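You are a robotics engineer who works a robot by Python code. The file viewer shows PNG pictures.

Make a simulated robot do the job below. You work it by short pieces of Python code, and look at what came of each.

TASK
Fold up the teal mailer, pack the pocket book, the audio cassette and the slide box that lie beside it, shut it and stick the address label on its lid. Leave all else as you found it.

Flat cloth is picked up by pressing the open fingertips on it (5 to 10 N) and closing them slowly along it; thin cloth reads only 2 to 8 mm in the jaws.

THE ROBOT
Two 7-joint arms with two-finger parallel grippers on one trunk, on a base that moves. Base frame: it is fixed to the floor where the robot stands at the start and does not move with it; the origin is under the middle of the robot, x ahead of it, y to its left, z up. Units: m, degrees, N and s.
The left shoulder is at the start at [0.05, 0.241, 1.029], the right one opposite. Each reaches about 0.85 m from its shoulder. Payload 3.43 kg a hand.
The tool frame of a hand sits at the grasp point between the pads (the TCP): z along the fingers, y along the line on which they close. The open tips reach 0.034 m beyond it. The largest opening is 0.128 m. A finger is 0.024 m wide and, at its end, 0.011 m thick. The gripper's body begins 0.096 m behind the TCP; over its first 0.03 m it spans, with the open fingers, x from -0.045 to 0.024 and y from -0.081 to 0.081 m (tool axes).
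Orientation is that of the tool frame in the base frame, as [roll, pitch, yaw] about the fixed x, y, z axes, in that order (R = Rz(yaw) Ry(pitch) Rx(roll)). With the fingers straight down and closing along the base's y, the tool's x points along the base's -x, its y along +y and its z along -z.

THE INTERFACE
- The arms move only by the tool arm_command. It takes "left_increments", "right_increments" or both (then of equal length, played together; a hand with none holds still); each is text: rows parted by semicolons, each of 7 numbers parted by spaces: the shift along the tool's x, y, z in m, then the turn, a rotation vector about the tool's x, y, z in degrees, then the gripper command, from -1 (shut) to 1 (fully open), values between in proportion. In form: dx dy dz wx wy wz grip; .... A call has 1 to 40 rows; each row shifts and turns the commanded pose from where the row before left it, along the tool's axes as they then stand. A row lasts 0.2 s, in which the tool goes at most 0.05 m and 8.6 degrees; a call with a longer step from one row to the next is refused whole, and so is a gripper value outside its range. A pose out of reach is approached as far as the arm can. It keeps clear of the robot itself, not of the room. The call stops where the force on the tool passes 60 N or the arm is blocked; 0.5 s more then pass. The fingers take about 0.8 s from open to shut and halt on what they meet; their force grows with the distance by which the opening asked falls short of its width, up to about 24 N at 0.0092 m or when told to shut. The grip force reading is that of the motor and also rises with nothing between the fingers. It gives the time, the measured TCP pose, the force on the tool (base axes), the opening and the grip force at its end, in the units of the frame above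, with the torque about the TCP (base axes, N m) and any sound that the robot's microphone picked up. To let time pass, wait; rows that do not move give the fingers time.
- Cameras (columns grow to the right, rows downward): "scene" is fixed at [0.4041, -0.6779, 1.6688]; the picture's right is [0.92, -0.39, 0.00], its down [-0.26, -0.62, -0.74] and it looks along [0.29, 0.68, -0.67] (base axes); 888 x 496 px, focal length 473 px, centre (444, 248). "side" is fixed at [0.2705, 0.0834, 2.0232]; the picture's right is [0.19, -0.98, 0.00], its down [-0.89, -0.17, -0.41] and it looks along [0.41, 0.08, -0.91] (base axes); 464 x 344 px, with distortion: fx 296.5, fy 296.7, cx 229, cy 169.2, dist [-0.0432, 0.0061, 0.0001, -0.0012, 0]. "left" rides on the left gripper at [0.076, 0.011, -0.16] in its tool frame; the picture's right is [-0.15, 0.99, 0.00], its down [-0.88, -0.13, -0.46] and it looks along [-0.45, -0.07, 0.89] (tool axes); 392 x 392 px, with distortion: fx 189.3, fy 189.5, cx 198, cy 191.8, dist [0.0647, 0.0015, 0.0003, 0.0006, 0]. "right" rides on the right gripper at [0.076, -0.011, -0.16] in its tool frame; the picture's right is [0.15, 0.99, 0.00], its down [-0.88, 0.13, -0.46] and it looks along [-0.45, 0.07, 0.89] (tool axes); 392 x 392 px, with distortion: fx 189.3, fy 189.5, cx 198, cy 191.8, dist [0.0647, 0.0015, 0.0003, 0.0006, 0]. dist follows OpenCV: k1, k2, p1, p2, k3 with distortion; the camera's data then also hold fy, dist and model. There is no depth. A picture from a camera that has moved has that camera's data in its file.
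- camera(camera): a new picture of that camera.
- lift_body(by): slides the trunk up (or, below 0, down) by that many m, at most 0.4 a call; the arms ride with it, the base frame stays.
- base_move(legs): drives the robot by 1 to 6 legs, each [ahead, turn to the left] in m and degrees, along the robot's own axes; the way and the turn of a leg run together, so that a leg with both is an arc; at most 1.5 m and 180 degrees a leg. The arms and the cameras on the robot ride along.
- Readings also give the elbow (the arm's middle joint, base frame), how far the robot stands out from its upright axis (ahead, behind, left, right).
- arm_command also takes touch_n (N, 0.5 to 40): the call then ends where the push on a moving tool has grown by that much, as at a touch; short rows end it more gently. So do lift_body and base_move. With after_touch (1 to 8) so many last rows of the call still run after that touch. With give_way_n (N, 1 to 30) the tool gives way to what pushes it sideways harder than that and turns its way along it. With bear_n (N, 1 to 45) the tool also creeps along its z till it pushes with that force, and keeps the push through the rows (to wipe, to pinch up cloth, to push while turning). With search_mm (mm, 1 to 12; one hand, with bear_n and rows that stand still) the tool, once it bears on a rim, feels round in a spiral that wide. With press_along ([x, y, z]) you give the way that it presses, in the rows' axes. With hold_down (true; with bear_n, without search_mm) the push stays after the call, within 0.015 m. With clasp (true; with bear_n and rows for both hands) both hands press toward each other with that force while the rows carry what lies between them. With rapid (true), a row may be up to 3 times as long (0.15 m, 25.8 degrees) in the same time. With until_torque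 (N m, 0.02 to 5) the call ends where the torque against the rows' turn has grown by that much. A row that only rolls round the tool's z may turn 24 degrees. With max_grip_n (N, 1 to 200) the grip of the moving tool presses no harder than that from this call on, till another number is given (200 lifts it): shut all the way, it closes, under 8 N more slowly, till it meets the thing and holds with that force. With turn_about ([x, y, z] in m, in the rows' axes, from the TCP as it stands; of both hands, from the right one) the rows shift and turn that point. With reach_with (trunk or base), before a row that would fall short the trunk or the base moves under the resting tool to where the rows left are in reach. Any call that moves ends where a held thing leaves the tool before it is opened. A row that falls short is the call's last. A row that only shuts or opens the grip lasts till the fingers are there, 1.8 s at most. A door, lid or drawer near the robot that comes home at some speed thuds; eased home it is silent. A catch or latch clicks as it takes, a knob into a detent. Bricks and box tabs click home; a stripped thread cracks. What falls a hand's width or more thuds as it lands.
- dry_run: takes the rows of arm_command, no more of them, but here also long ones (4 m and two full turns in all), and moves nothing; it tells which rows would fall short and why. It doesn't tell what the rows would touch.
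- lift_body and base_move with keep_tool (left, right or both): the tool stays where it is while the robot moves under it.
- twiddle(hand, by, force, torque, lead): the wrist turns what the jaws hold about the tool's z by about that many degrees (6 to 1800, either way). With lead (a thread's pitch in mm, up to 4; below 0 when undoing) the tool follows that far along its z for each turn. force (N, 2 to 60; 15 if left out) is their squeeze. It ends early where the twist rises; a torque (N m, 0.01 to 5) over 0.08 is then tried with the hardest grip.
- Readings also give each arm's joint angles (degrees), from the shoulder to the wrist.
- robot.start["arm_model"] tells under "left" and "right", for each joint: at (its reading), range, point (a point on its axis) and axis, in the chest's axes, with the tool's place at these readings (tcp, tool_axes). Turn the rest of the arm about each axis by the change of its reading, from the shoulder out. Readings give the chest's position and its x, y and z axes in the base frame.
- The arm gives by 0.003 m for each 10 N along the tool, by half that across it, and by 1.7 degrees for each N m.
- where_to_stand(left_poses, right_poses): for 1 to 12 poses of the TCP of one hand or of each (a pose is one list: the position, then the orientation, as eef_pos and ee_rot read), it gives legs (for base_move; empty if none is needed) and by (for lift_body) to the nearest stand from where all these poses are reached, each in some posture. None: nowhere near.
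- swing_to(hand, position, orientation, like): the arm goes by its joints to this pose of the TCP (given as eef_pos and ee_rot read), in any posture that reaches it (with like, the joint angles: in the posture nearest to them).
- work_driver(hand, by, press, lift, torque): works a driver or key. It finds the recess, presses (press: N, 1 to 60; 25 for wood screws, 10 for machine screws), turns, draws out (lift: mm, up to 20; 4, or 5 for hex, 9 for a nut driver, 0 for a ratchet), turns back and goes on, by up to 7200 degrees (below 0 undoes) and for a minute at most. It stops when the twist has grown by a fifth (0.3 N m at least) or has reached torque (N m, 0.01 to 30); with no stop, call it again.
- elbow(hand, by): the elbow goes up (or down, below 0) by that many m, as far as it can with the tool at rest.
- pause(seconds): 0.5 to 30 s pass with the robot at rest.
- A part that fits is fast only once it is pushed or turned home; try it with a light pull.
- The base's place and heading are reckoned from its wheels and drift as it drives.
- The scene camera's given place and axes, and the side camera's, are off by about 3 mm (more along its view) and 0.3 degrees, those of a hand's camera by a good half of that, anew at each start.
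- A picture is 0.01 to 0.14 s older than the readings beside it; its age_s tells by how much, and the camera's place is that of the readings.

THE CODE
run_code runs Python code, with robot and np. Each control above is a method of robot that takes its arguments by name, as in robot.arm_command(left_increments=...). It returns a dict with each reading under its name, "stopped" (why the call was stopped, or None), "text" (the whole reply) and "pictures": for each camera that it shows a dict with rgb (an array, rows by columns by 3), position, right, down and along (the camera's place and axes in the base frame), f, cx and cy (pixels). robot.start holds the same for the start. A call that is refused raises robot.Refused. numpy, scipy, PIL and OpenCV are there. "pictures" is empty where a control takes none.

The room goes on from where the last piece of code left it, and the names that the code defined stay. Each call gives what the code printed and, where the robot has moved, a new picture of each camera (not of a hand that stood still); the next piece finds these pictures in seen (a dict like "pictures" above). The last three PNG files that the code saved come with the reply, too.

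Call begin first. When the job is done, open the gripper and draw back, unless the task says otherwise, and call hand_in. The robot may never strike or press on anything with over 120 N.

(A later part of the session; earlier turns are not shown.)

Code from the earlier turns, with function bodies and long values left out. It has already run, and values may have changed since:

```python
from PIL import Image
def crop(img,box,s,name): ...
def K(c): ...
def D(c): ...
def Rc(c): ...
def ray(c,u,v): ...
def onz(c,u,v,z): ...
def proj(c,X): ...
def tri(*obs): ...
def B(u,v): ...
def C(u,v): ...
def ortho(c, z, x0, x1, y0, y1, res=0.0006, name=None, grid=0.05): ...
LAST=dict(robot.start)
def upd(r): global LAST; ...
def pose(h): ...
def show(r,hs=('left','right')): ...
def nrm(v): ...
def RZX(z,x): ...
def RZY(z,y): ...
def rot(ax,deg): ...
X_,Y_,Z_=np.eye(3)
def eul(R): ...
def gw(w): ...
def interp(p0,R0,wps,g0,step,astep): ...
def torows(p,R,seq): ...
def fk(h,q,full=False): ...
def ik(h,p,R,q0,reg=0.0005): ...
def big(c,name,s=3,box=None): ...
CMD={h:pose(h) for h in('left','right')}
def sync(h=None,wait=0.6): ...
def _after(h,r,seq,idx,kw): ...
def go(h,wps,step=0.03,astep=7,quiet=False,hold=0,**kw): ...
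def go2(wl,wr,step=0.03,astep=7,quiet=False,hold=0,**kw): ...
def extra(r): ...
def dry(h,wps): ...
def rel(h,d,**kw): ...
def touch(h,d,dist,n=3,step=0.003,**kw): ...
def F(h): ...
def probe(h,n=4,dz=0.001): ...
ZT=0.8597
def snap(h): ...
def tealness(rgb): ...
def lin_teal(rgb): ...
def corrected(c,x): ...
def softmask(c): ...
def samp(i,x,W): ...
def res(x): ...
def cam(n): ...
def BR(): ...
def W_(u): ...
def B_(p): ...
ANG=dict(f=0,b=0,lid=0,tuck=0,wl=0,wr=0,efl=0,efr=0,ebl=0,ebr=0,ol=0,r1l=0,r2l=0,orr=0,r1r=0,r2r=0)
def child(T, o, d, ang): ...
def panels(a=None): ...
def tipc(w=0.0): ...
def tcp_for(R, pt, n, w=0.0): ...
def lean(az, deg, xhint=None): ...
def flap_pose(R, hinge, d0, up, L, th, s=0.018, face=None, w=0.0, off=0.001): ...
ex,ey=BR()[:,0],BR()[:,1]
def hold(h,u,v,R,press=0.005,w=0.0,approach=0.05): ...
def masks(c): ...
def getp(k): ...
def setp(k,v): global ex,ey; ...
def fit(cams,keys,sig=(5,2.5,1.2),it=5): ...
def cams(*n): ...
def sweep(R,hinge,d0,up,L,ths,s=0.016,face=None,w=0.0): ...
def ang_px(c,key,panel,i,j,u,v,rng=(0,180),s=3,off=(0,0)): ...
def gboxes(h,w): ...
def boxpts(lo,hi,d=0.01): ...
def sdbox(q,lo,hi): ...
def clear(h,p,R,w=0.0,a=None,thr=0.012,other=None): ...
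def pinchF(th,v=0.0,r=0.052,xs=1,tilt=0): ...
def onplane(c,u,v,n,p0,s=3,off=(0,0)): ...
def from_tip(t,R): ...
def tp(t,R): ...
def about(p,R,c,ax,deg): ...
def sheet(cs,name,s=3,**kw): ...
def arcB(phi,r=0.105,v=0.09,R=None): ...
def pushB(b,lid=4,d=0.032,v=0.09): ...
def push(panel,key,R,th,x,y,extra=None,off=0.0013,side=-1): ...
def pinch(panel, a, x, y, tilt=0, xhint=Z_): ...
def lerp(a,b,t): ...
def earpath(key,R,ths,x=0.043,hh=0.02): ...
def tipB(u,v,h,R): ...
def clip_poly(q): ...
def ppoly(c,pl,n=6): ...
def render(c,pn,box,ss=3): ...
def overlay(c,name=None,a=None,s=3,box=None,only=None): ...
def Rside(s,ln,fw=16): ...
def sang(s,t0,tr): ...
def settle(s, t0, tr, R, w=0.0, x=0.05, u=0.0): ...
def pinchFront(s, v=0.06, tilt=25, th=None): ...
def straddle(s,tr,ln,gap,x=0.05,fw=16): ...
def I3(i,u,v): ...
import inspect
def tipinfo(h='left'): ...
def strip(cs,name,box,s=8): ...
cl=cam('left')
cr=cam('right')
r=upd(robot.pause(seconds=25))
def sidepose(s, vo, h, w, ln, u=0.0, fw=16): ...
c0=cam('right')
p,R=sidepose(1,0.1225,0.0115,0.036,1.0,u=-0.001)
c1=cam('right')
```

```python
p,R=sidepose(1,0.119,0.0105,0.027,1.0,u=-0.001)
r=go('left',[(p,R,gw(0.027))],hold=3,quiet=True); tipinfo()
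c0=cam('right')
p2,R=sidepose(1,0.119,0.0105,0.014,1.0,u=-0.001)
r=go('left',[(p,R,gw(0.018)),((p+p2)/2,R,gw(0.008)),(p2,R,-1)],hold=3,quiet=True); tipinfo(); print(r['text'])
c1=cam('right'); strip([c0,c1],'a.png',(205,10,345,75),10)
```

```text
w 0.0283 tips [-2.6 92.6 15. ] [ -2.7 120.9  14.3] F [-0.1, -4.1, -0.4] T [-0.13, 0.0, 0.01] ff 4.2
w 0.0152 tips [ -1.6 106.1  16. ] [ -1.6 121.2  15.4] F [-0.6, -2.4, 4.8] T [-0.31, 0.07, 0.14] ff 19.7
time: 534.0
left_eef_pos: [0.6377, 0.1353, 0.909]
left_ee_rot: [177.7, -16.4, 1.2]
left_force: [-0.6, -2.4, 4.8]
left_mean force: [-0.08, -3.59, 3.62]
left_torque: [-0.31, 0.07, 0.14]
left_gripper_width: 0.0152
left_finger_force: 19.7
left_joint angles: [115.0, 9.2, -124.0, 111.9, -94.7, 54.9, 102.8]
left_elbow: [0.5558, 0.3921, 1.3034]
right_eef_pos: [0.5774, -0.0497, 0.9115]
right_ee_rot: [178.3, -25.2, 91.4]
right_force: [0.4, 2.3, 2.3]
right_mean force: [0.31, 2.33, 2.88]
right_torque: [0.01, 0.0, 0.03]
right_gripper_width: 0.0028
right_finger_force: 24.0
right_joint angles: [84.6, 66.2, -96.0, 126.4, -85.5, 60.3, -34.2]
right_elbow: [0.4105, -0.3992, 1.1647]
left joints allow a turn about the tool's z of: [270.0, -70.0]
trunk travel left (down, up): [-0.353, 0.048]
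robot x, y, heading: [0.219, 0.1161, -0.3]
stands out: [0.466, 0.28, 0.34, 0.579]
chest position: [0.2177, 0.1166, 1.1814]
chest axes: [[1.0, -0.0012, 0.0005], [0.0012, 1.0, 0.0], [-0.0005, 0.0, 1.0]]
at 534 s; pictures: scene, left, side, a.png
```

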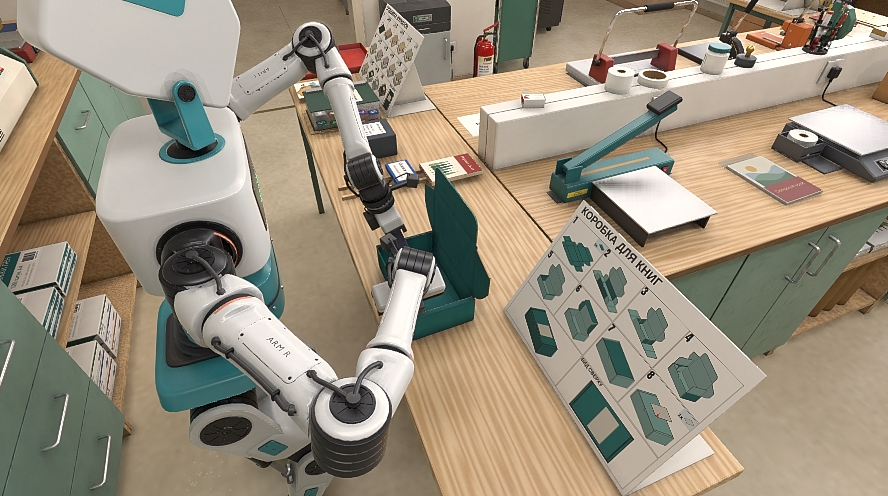

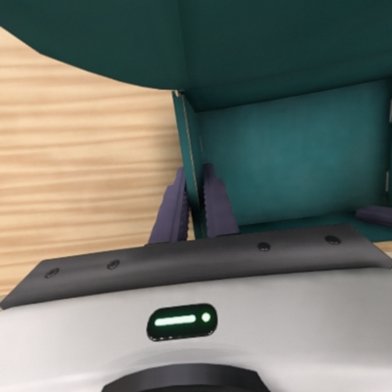

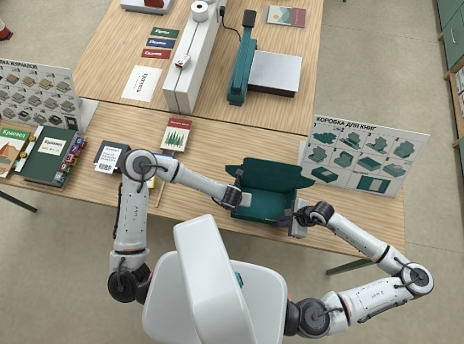

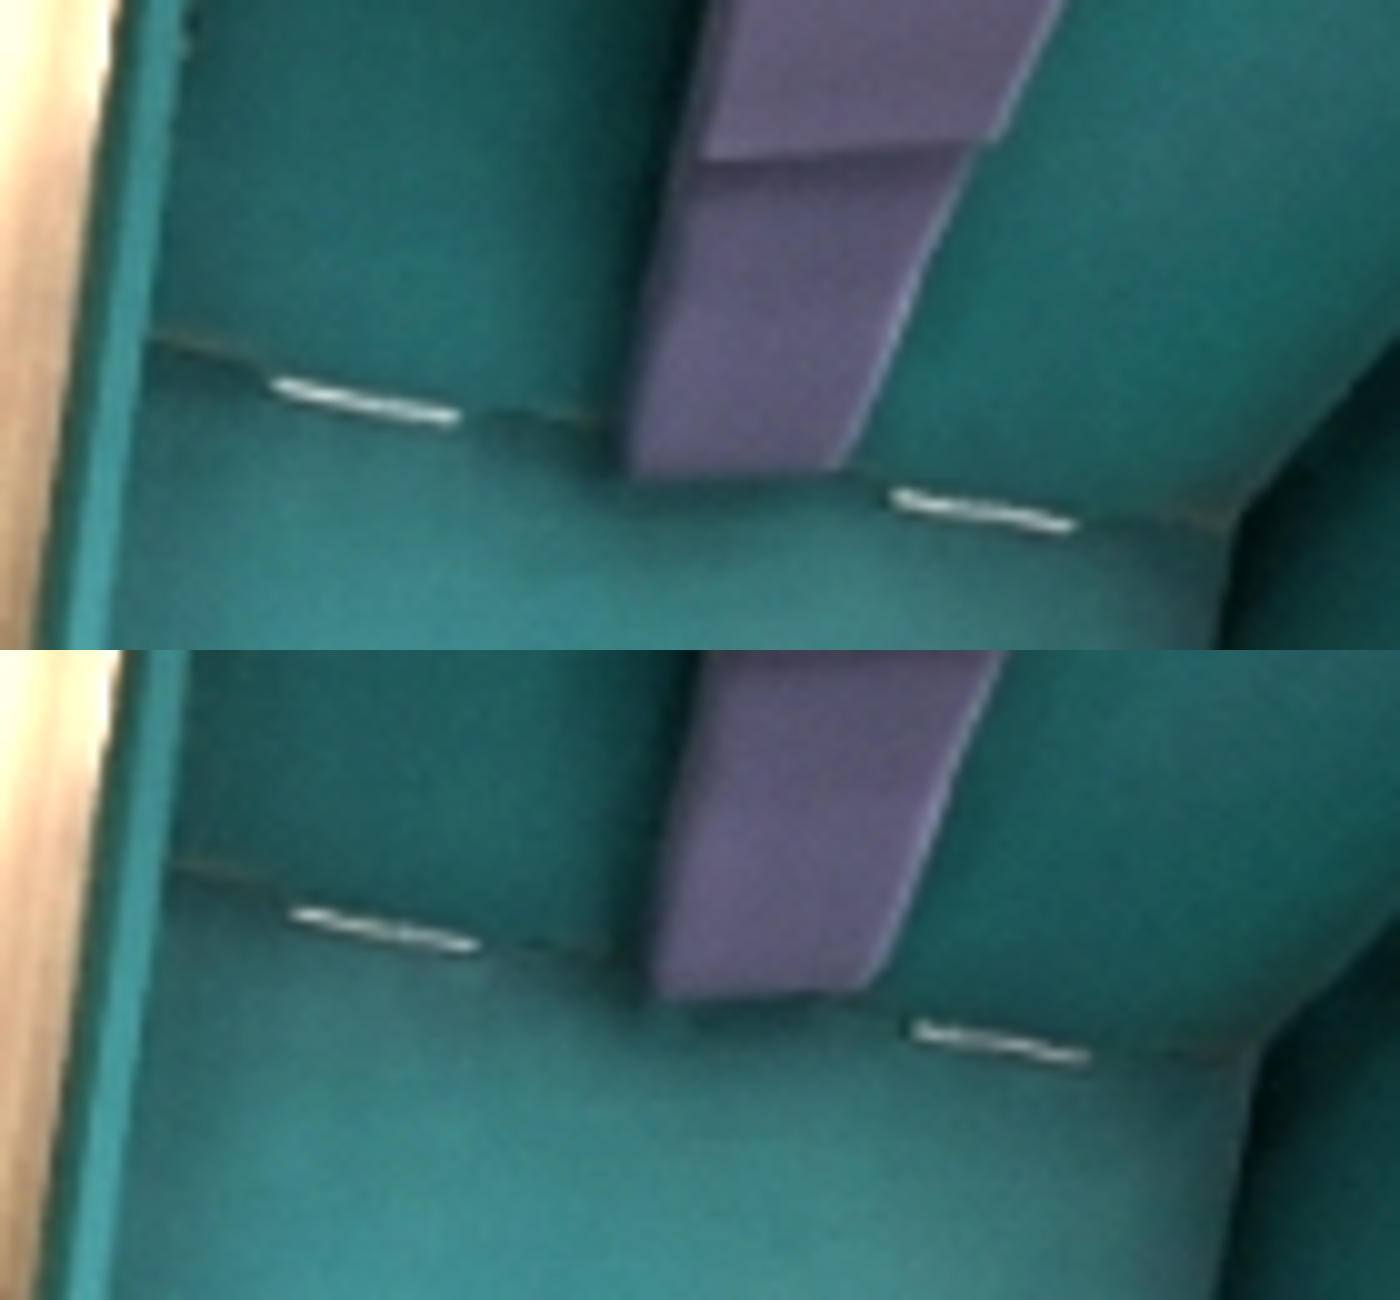

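```python
r=upd(robot.pause(seconds=0.5)); extra(r); tipinfo()
c0=cam('right')
r=rel('left',[0,0.003,0],hold=3,quiet=True); tipinfo()
c1=cam('right'); strip([c0,c1],'a.png',(205,10,345,75),10)
```

```text
w 0.0151 tips [ -1.6 106.2  16. ] [ -1.7 121.3  15.4] F [-1.8, -3.1, 3.9] T [-0.33, 0.01, 0.12] ff 19.7
w 0.0102 tips [ -2.2 110.4  15.3] [ -2.2 120.6  15.1] F [0.0, -5.4, 3.4] T [0.0, 0.01, 0.11] ff 20.8
at 535 s; pictures: scene, left, side, a.png
```

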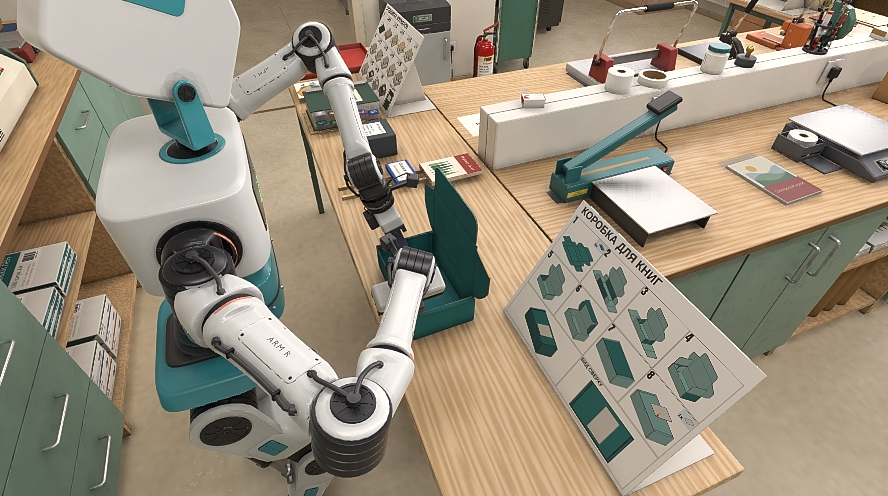

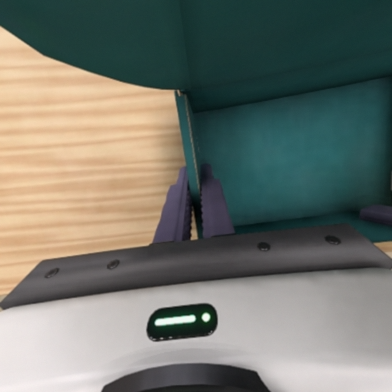

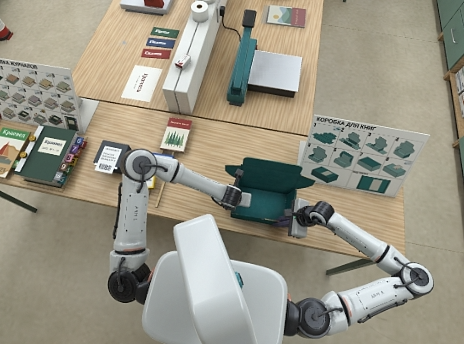

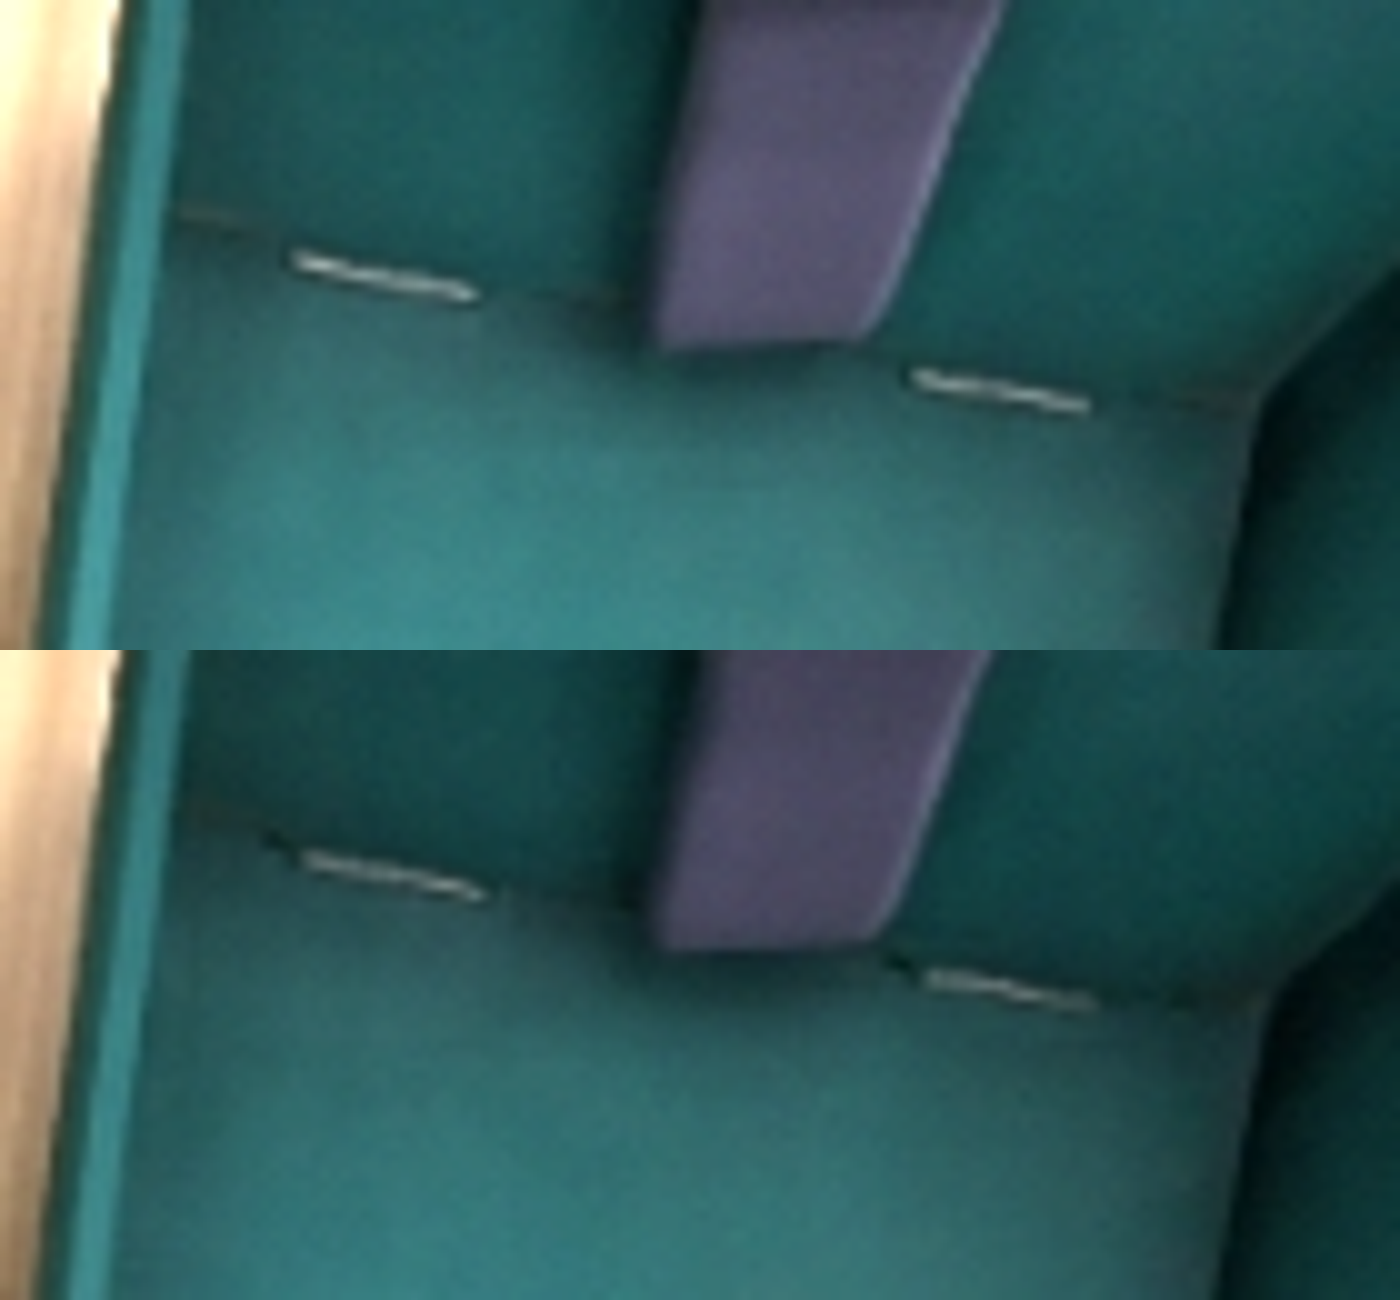

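```python
r=rel('left',[0,0.002,0],hold=3,quiet=True); tipinfo()
c0=cam('right')
p,R=CMD['left']; c=p+R[:,2]*0.034
r=go('left',[about(p,R,c,ex,-2)],hold=3,quiet=True); tipinfo()
c1=cam('right'); strip([c0,c1],'a.png',(205,10,345,75),10)
```

```text
w 0.0097 tips [ -0.4 111.8  14.6] [ -0.4 121.5  14.4] F [-3.8, -8.0, 4.8] T [0.28, -0.35, 0.2] ff 20.1
w 0.01 tips [ -1.1 112.6  15.6] [ -1.1 122.6  15.3] F [-0.2, -8.8, 5.4] T [0.87, 0.03, 0.19] ff 20.9
at 537 s; pictures: scene, side, a.png
```

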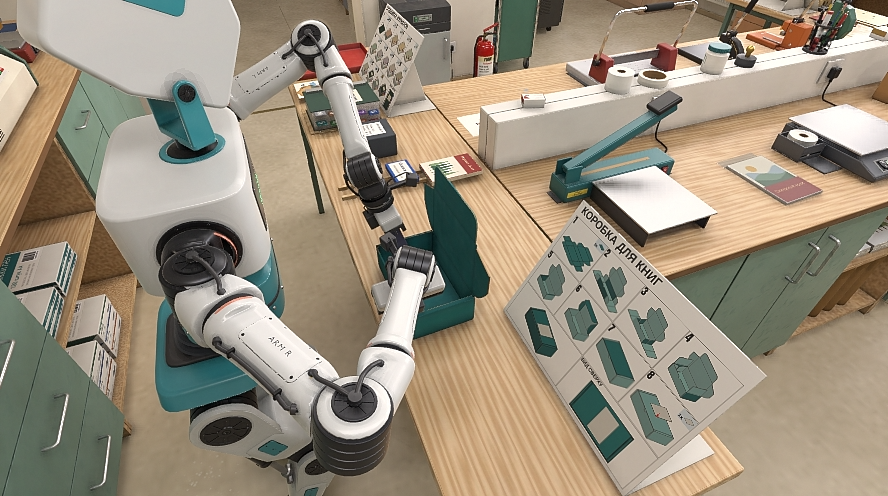

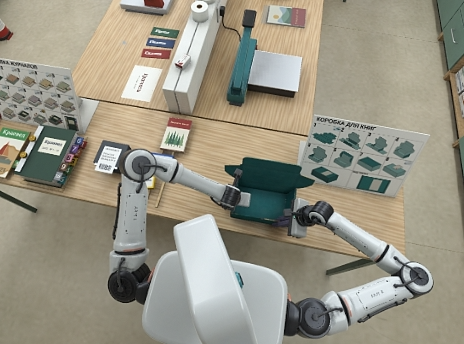

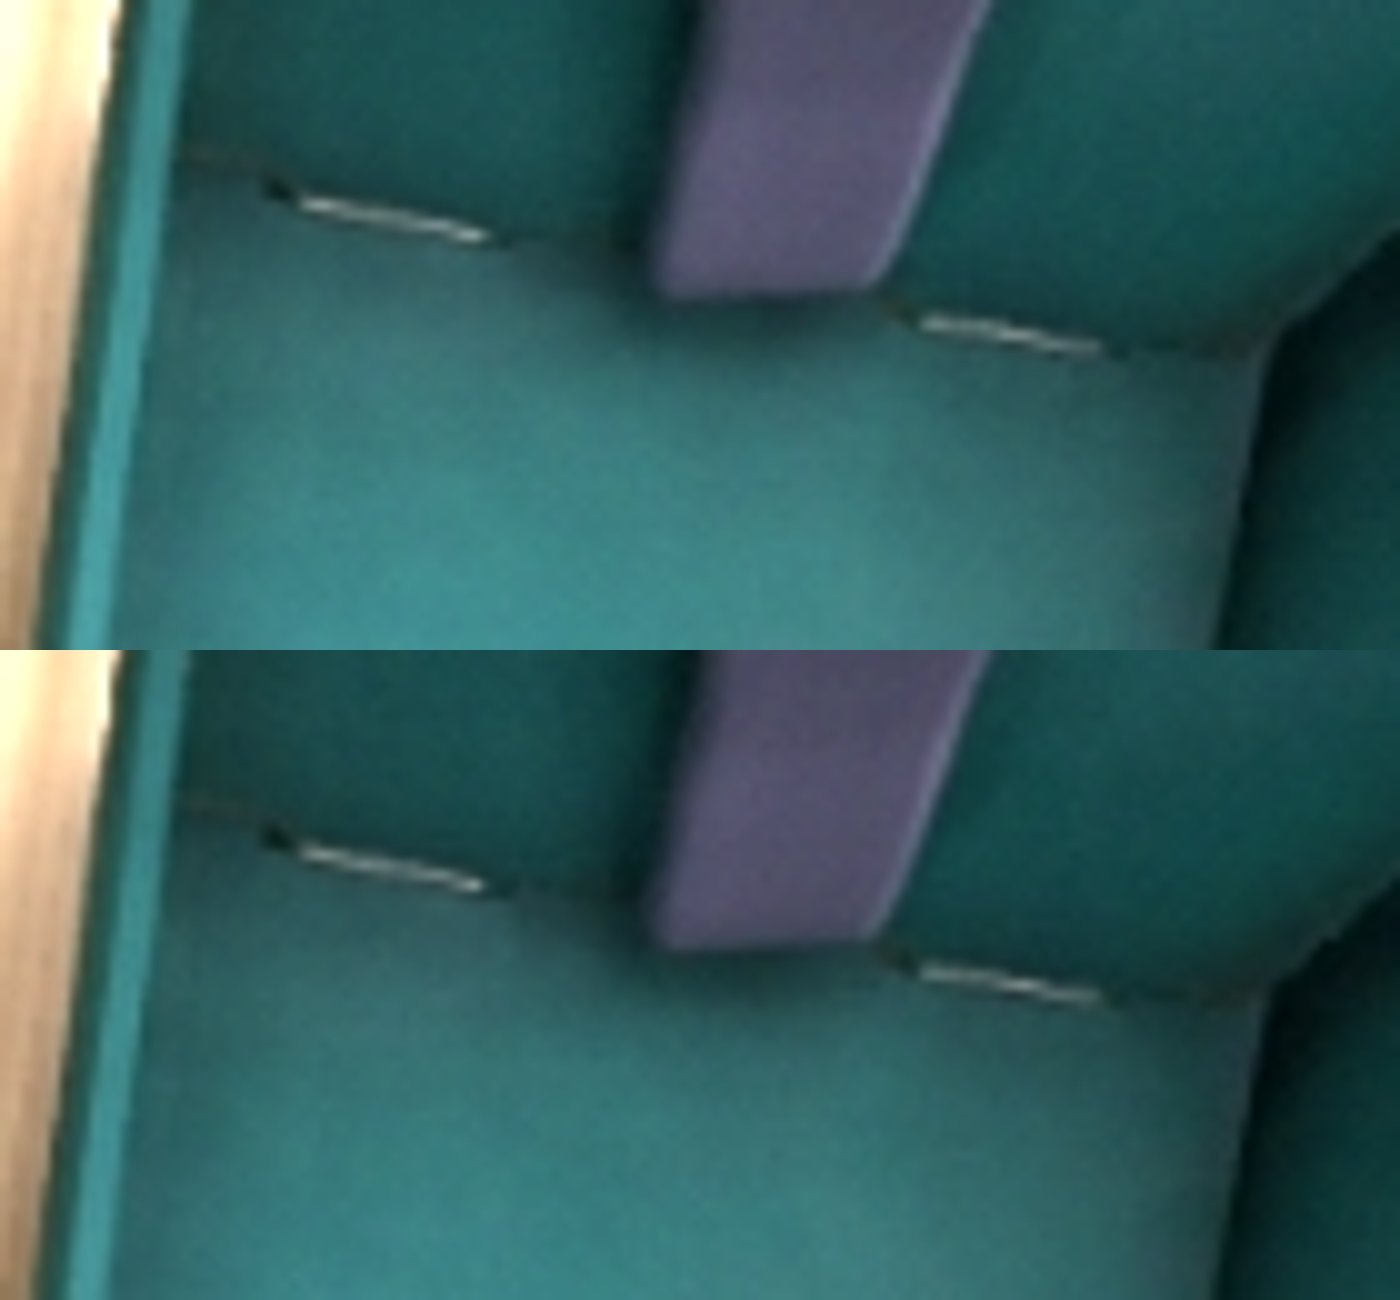

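```python
cs_=[]
for d in (2,1.5,1.5):
    p,R=CMD['left']; c=p+R[:,2]*0.034
    r=go('left',[about(p,R,c,ex,d)],hold=2,quiet=True); tipinfo(); print(LAST['left_ee_rot'])
    cs_.append(cam('right'))
strip(cs_,'a.png',(205,10,345,60),10)
```

```text
w 0.0095 tips [ -1.2 113.   15.5] [ -1.3 122.5  15.3] F [-2.0, -7.6, 6.3] T [0.3, 0.06, 0.04] ff 19.8
[178.7, -16.3, 1.0]
w 0.0094 tips [ -1.2 113.2  15.4] [ -1.3 122.6  15.3] F [-2.5, -4.8, 5.5] T [-0.3, -0.04, 0.08] ff 19.4
[179.4, -16.3, 0.7]
w 0.0087 tips [ -1.7 113.4  13.2] [ -1.7 122.1  13.3] F [-1.1, -4.8, 2.3] T [-0.41, -0.31, 0.11] ff 18.0
[-179.2, -16.4, 0.4]
at 539 s; pictures: scene, side, a.png
```

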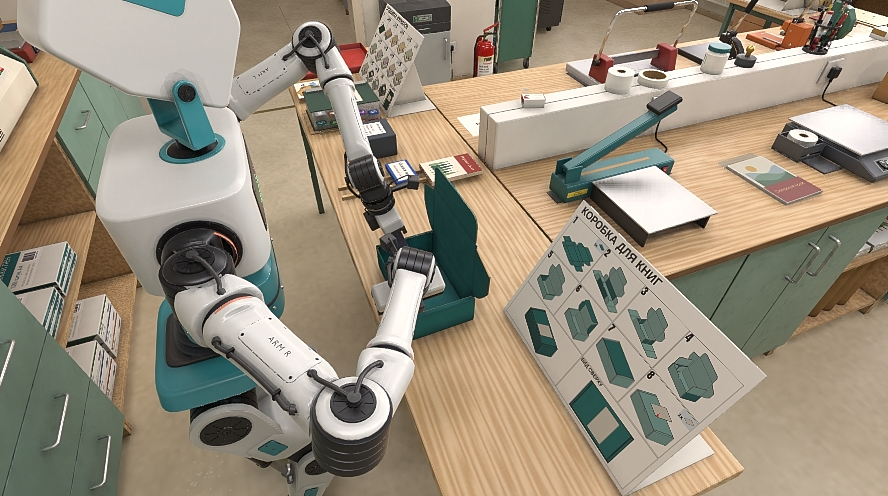

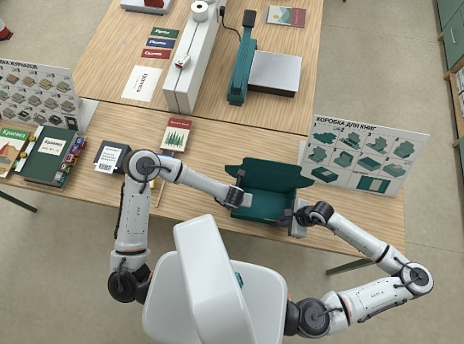

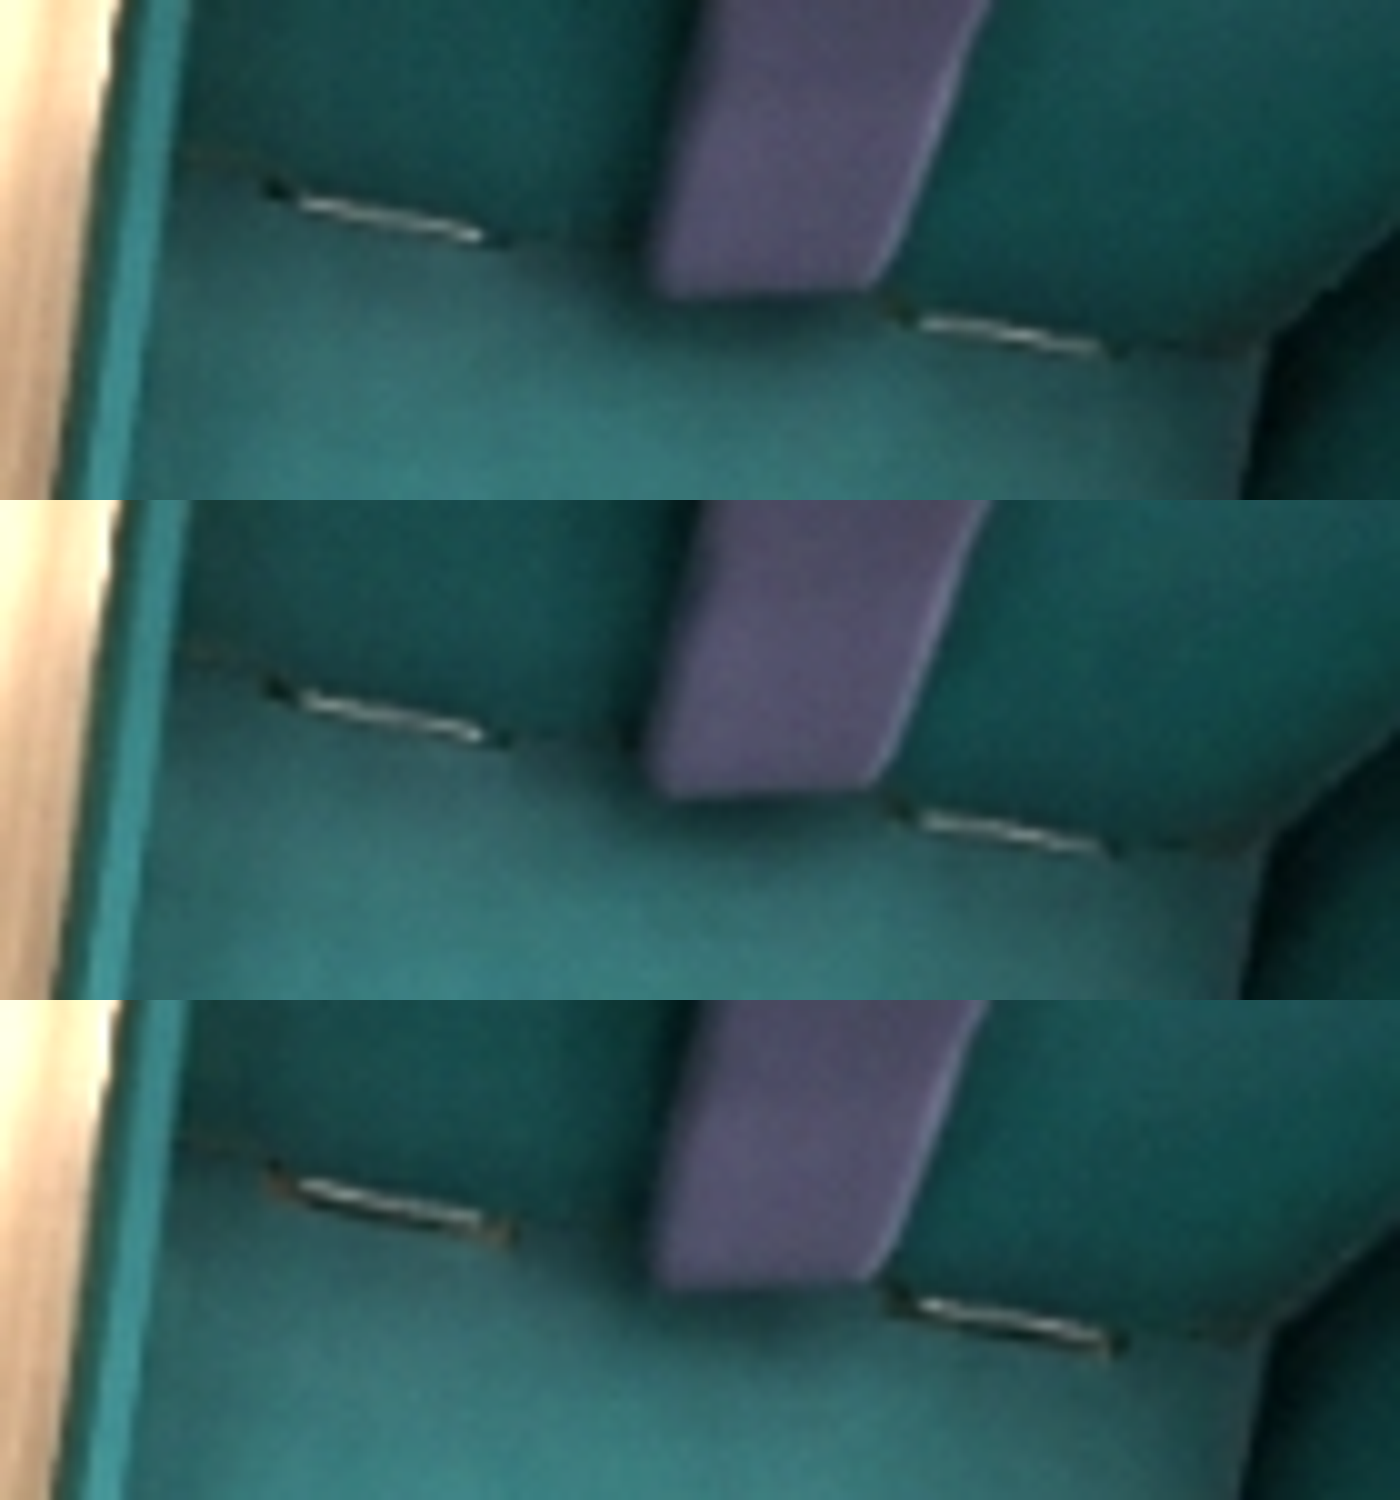

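```python
c0=cam('right')
p,R=CMD['left']
r=go('left',[(p-ey*0.001,R,-1)],hold=5,quiet=True,max_grip_n=4); tipinfo(); print([k for k in r if not k.startswith(('left','right'))])
c1=cam('right')
r=rel('left',[0,0,-0.002],hold=3,quiet=True); tipinfo()
c2=cam('right')
strip([c0,c1,c2],'a.png',(205,10,345,60),10)
```

```text
w 0.0094 tips [ -1.4 113.1  12.8] [ -1.4 122.5  12.9] F [-1.4, -3.6, 0.7] T [-0.25, -0.1, -0.01] ff 5.0
['stopped', 'text', 'time', 'trunk travel left (down, up)', 'robot x, y, heading', 'stands out', 'chest position', 'chest axes', 'pictures']
w 0.0094 tips [ -1.5 113.3  13.5] [ -1.5 122.7  13.6] F [-2.4, -4.0, 3.6] T [-0.25, -0.03, 0.0] ff 5.4
at 542 s; pictures: scene, side, a.png
```

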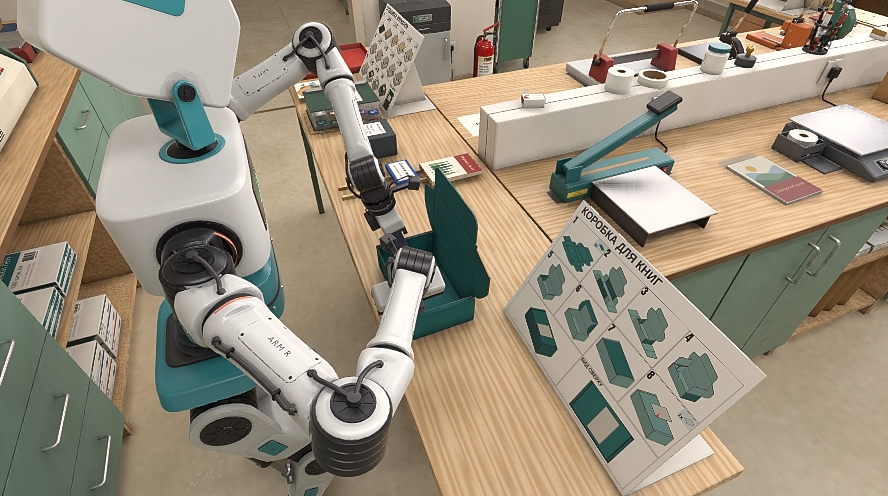

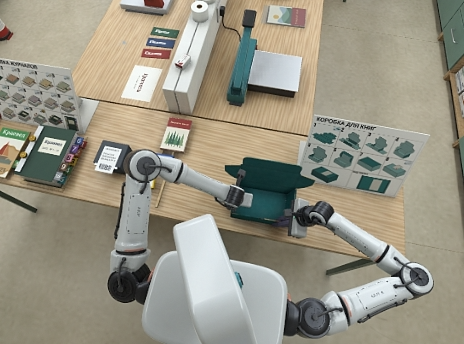

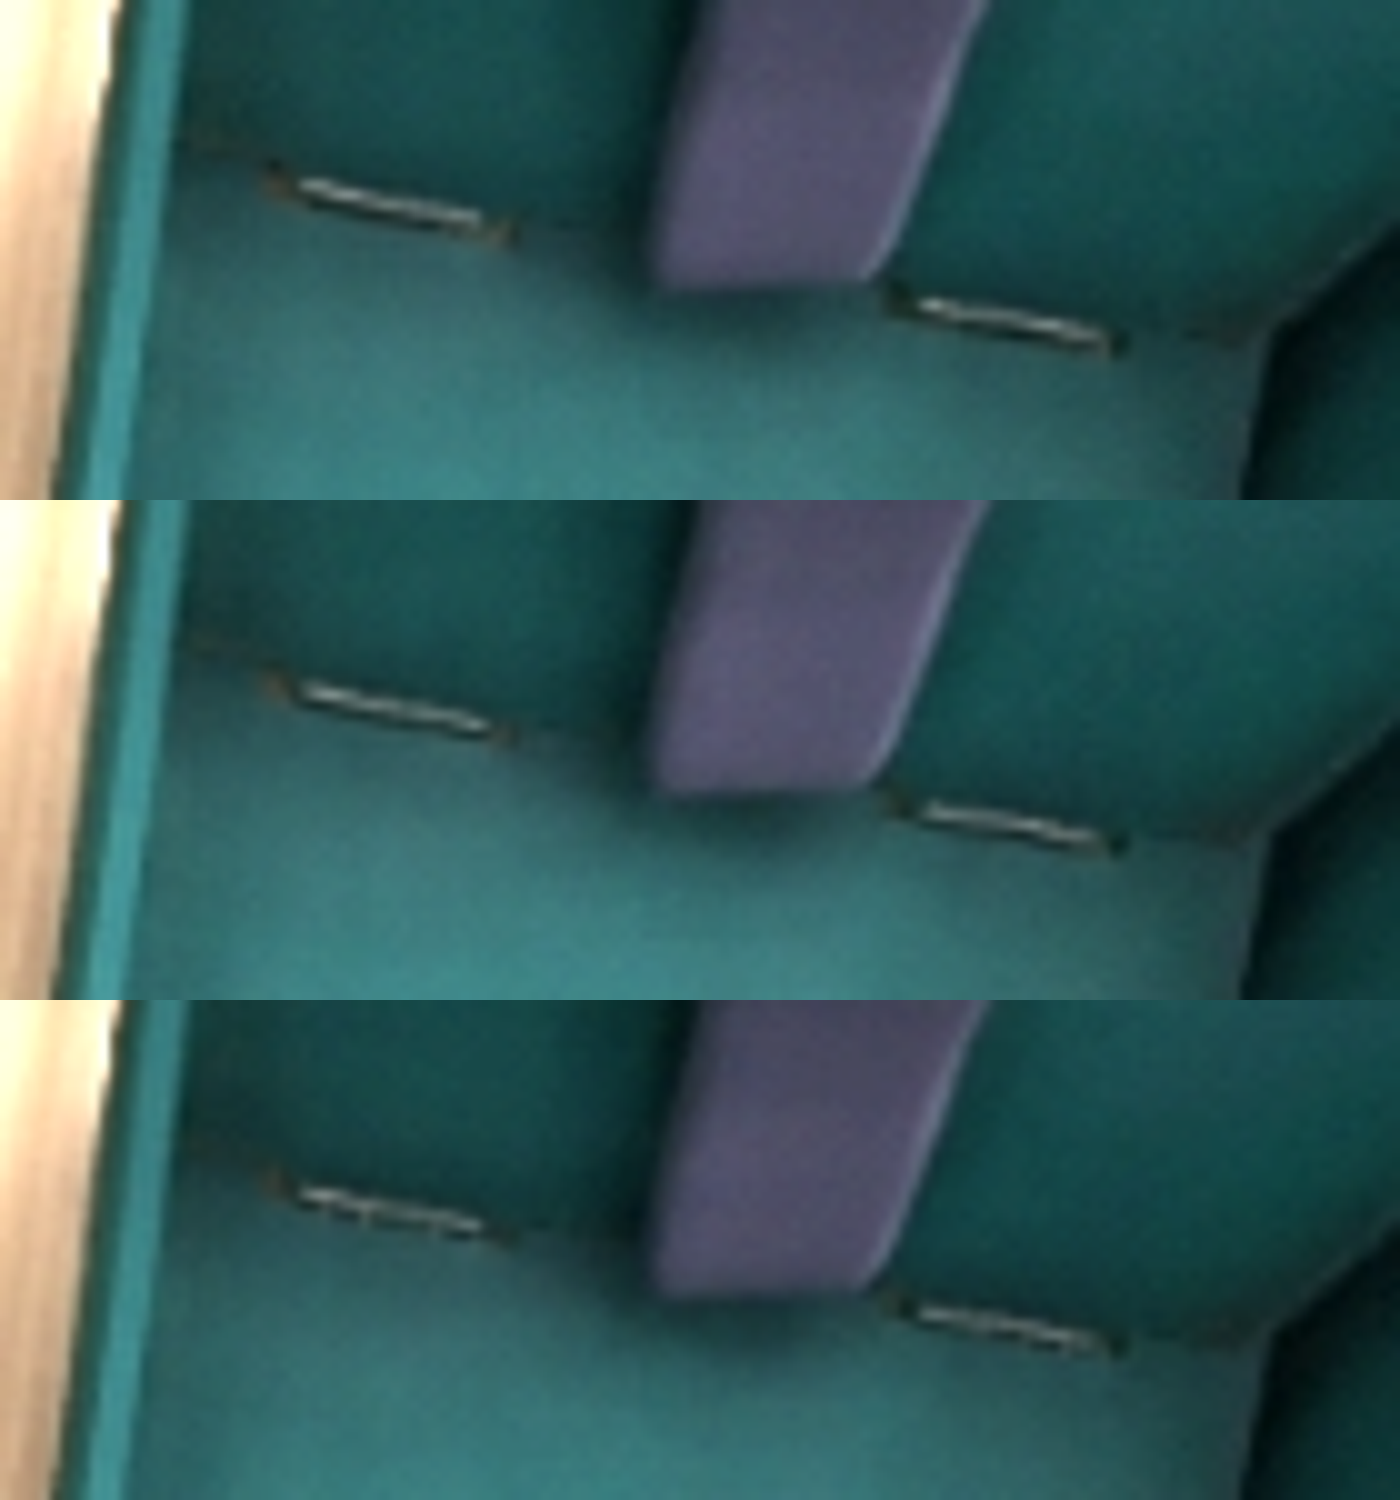

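```python
p,R=CMD['left']
r=go('left',[(p+Z_*0.002,R,-1)],hold=4,quiet=True,max_grip_n=200); tipinfo()
cs_=[cam('right')]
for i in range(5):
    r=rel('left',[0,0,-0.003],hold=2,quiet=True); tipinfo()
    if i in(2,4): cs_.append(cam('right'))
    if LAST['left_force'][2]>34: break
if len(cs_)<3: cs_.append(cam('right'))
strip(cs_,'a.png',(205,10,345,60),10)
```

```text
w 0.0091 tips [ -1.4 113.2  14. ] [ -1.5 122.3  14.1] F [-0.6, -3.8, 0.1] T [-0.31, 0.06, 0.04] ff 23.6
w 0.009 tips [ -1.8 113.2  13.4] [ -1.9 122.2  13.5] F [0.1, -1.6, 7.0] T [-0.33, 0.19, 0.02] ff 24.1
w 0.009 tips [ -1.8 113.2  13.4] [ -1.9 122.2  13.5] F [-1.8, -1.4, 13.0] T [-0.27, 0.25, 0.07] ff 24.1
w 0.009 tips [ -1.8 113.2  13.4] [ -1.9 122.2  13.5] F [-2.9, -0.1, 20.1] T [-0.29, 0.29, 0.05] ff 23.8
  > heard: click, click
w 0.0091 tips [ -1.8 113.1  13. ] [ -1.8 122.2  13.1] F [-3.5, 0.6, 27.0] T [-0.29, 0.4, 0.09] ff 24.7
w 0.0091 tips [ -0.4 113.   12.6] [ -0.4 122.1  12.8] F [-5.2, 3.1, 33.0] T [-0.4, 0.21, 0.0] ff 23.8
at 546 s; pictures: scene, side, a.png
```

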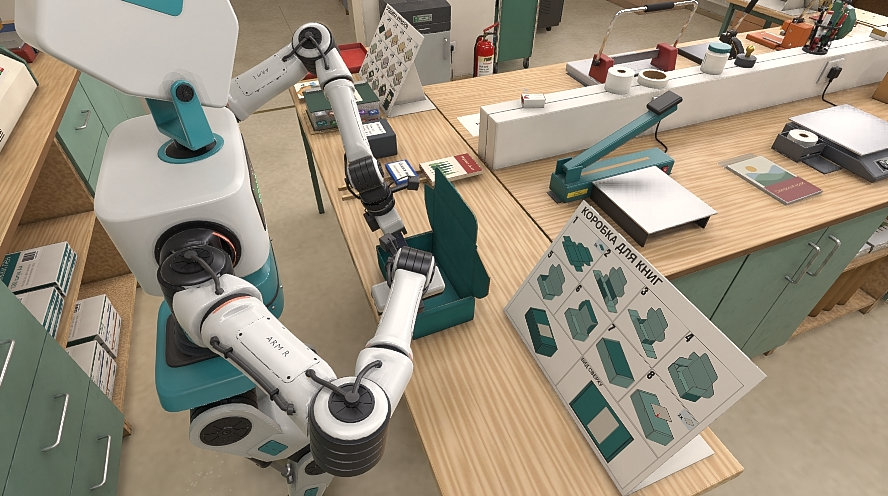

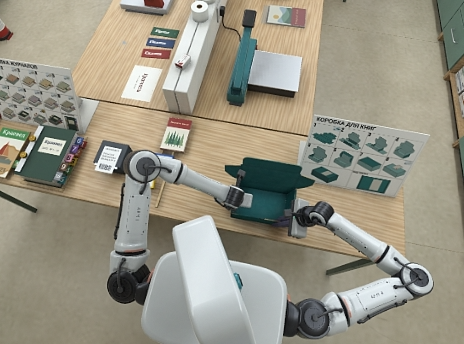

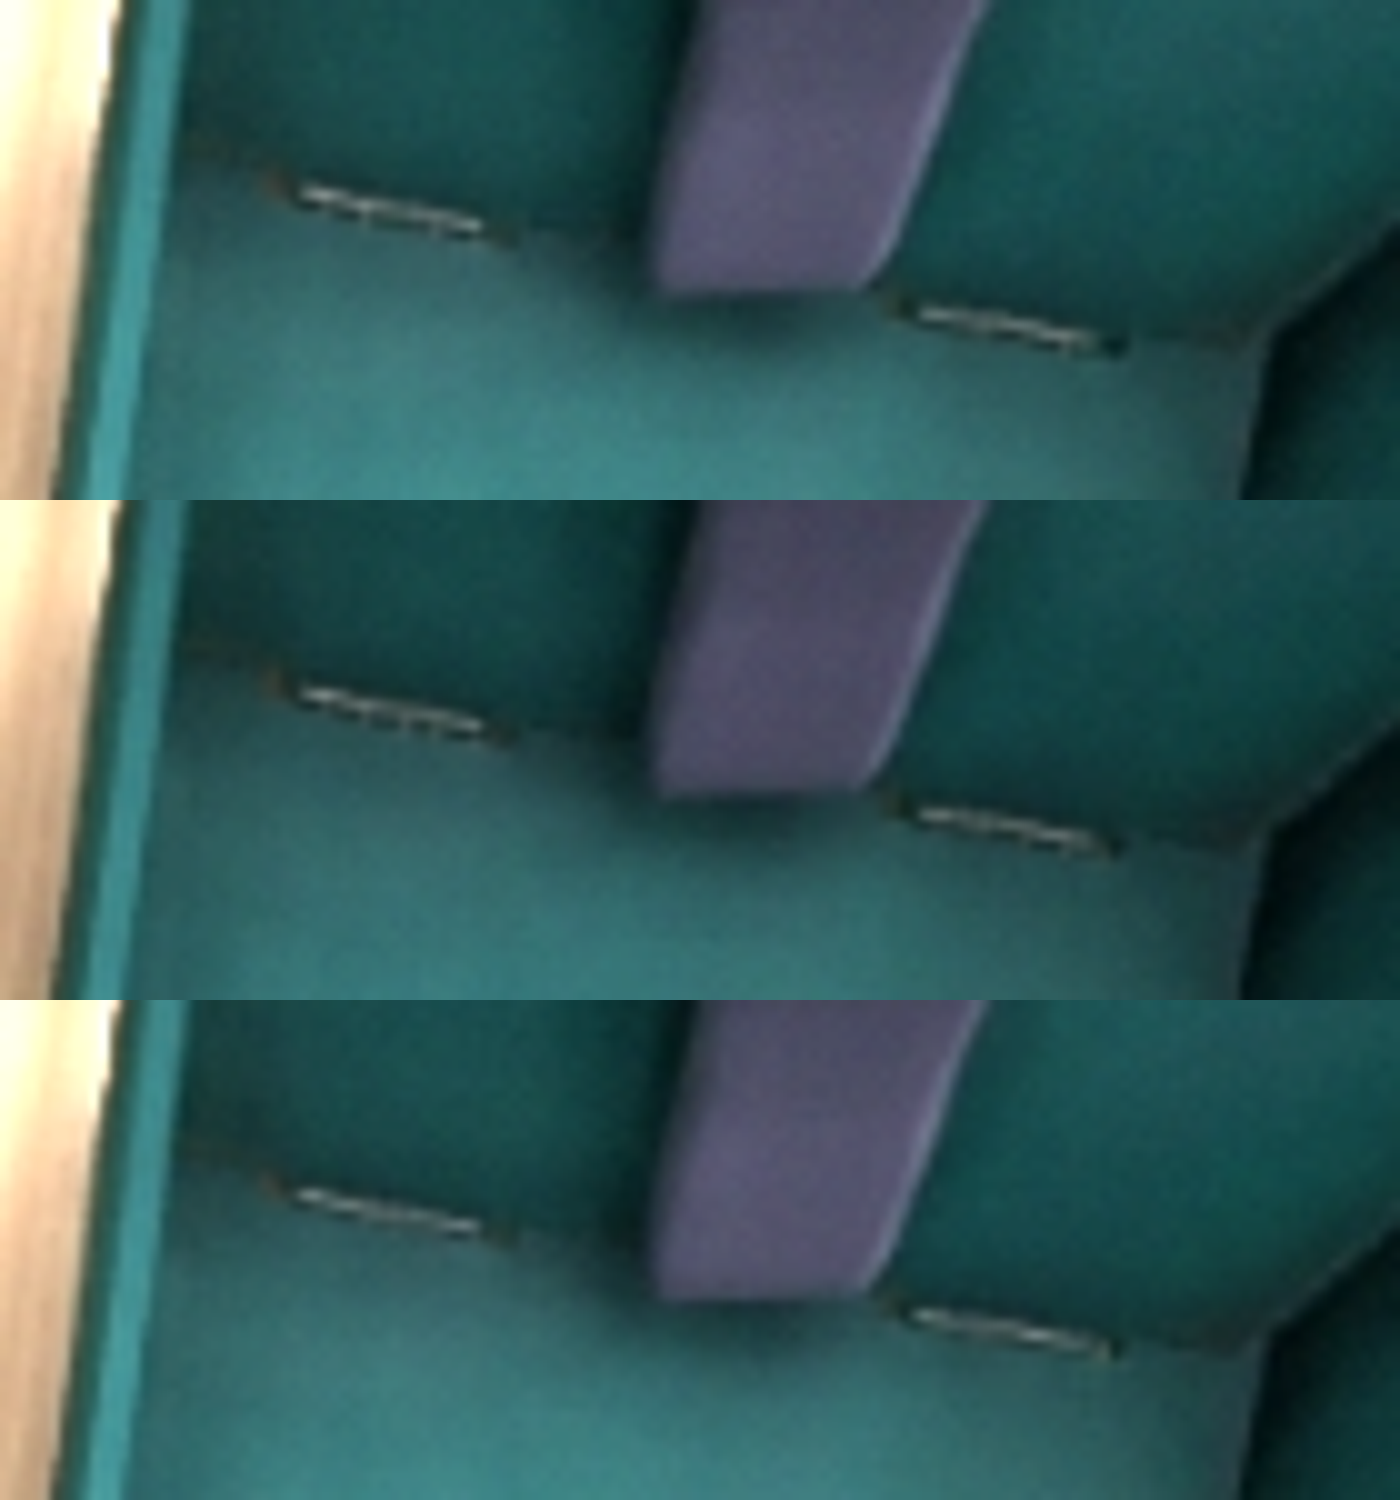

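```python
r=upd(robot.pause(seconds=3)); extra(r); tipinfo()
r=rel('left',[0,-0.0015,0.0135],step=0.004,hold=2,quiet=True); tipinfo()
c0=cam('right')
p,R=CMD['left']
r=go('left',[(p,R,gw(0.03))],hold=4,quiet=True); tipinfo()
c1=cam('right')
r=go('left',[(p-R[:,2]*0.085,R)],hold=1,quiet=True); tipinfo()
r=upd(robot.pause(seconds=5)); extra(r)
c2=cam('right')
strip([c0,c1,c2],'a.png',(205,10,345,60),10); big(cam('left'),'b.png',5,(100,60,392,250))
```

```text
w 0.0091 tips [ -0.3 112.9  12.5] [ -0.3 122.   12.7] F [-5.0, 2.3, 31.2] T [-0.35, 0.19, -0.04] ff 24.1
w 0.0091 tips [ -0.3 113.1  13.7] [ -0.3 122.2  13.9] F [-2.2, -2.1, 1.6] T [-0.46, -0.14, 0.0] ff 24.1
w 0.0299 tips [ -2.  102.7  11.8] [ -2.1 132.6  12.6] F [1.0, -0.3, -0.6] T [-0.01, 0.01, 0.03] ff 0.0
w 0.0299 tips [-25.6 101.8  93.6] [-25.7 131.7  94.4] F [-0.2, -0.3, -0.2] T [0.02, 0.01, 0.01] ff 0.0
at 558 s; pictures: scene, left, side, a.png, b.png
```

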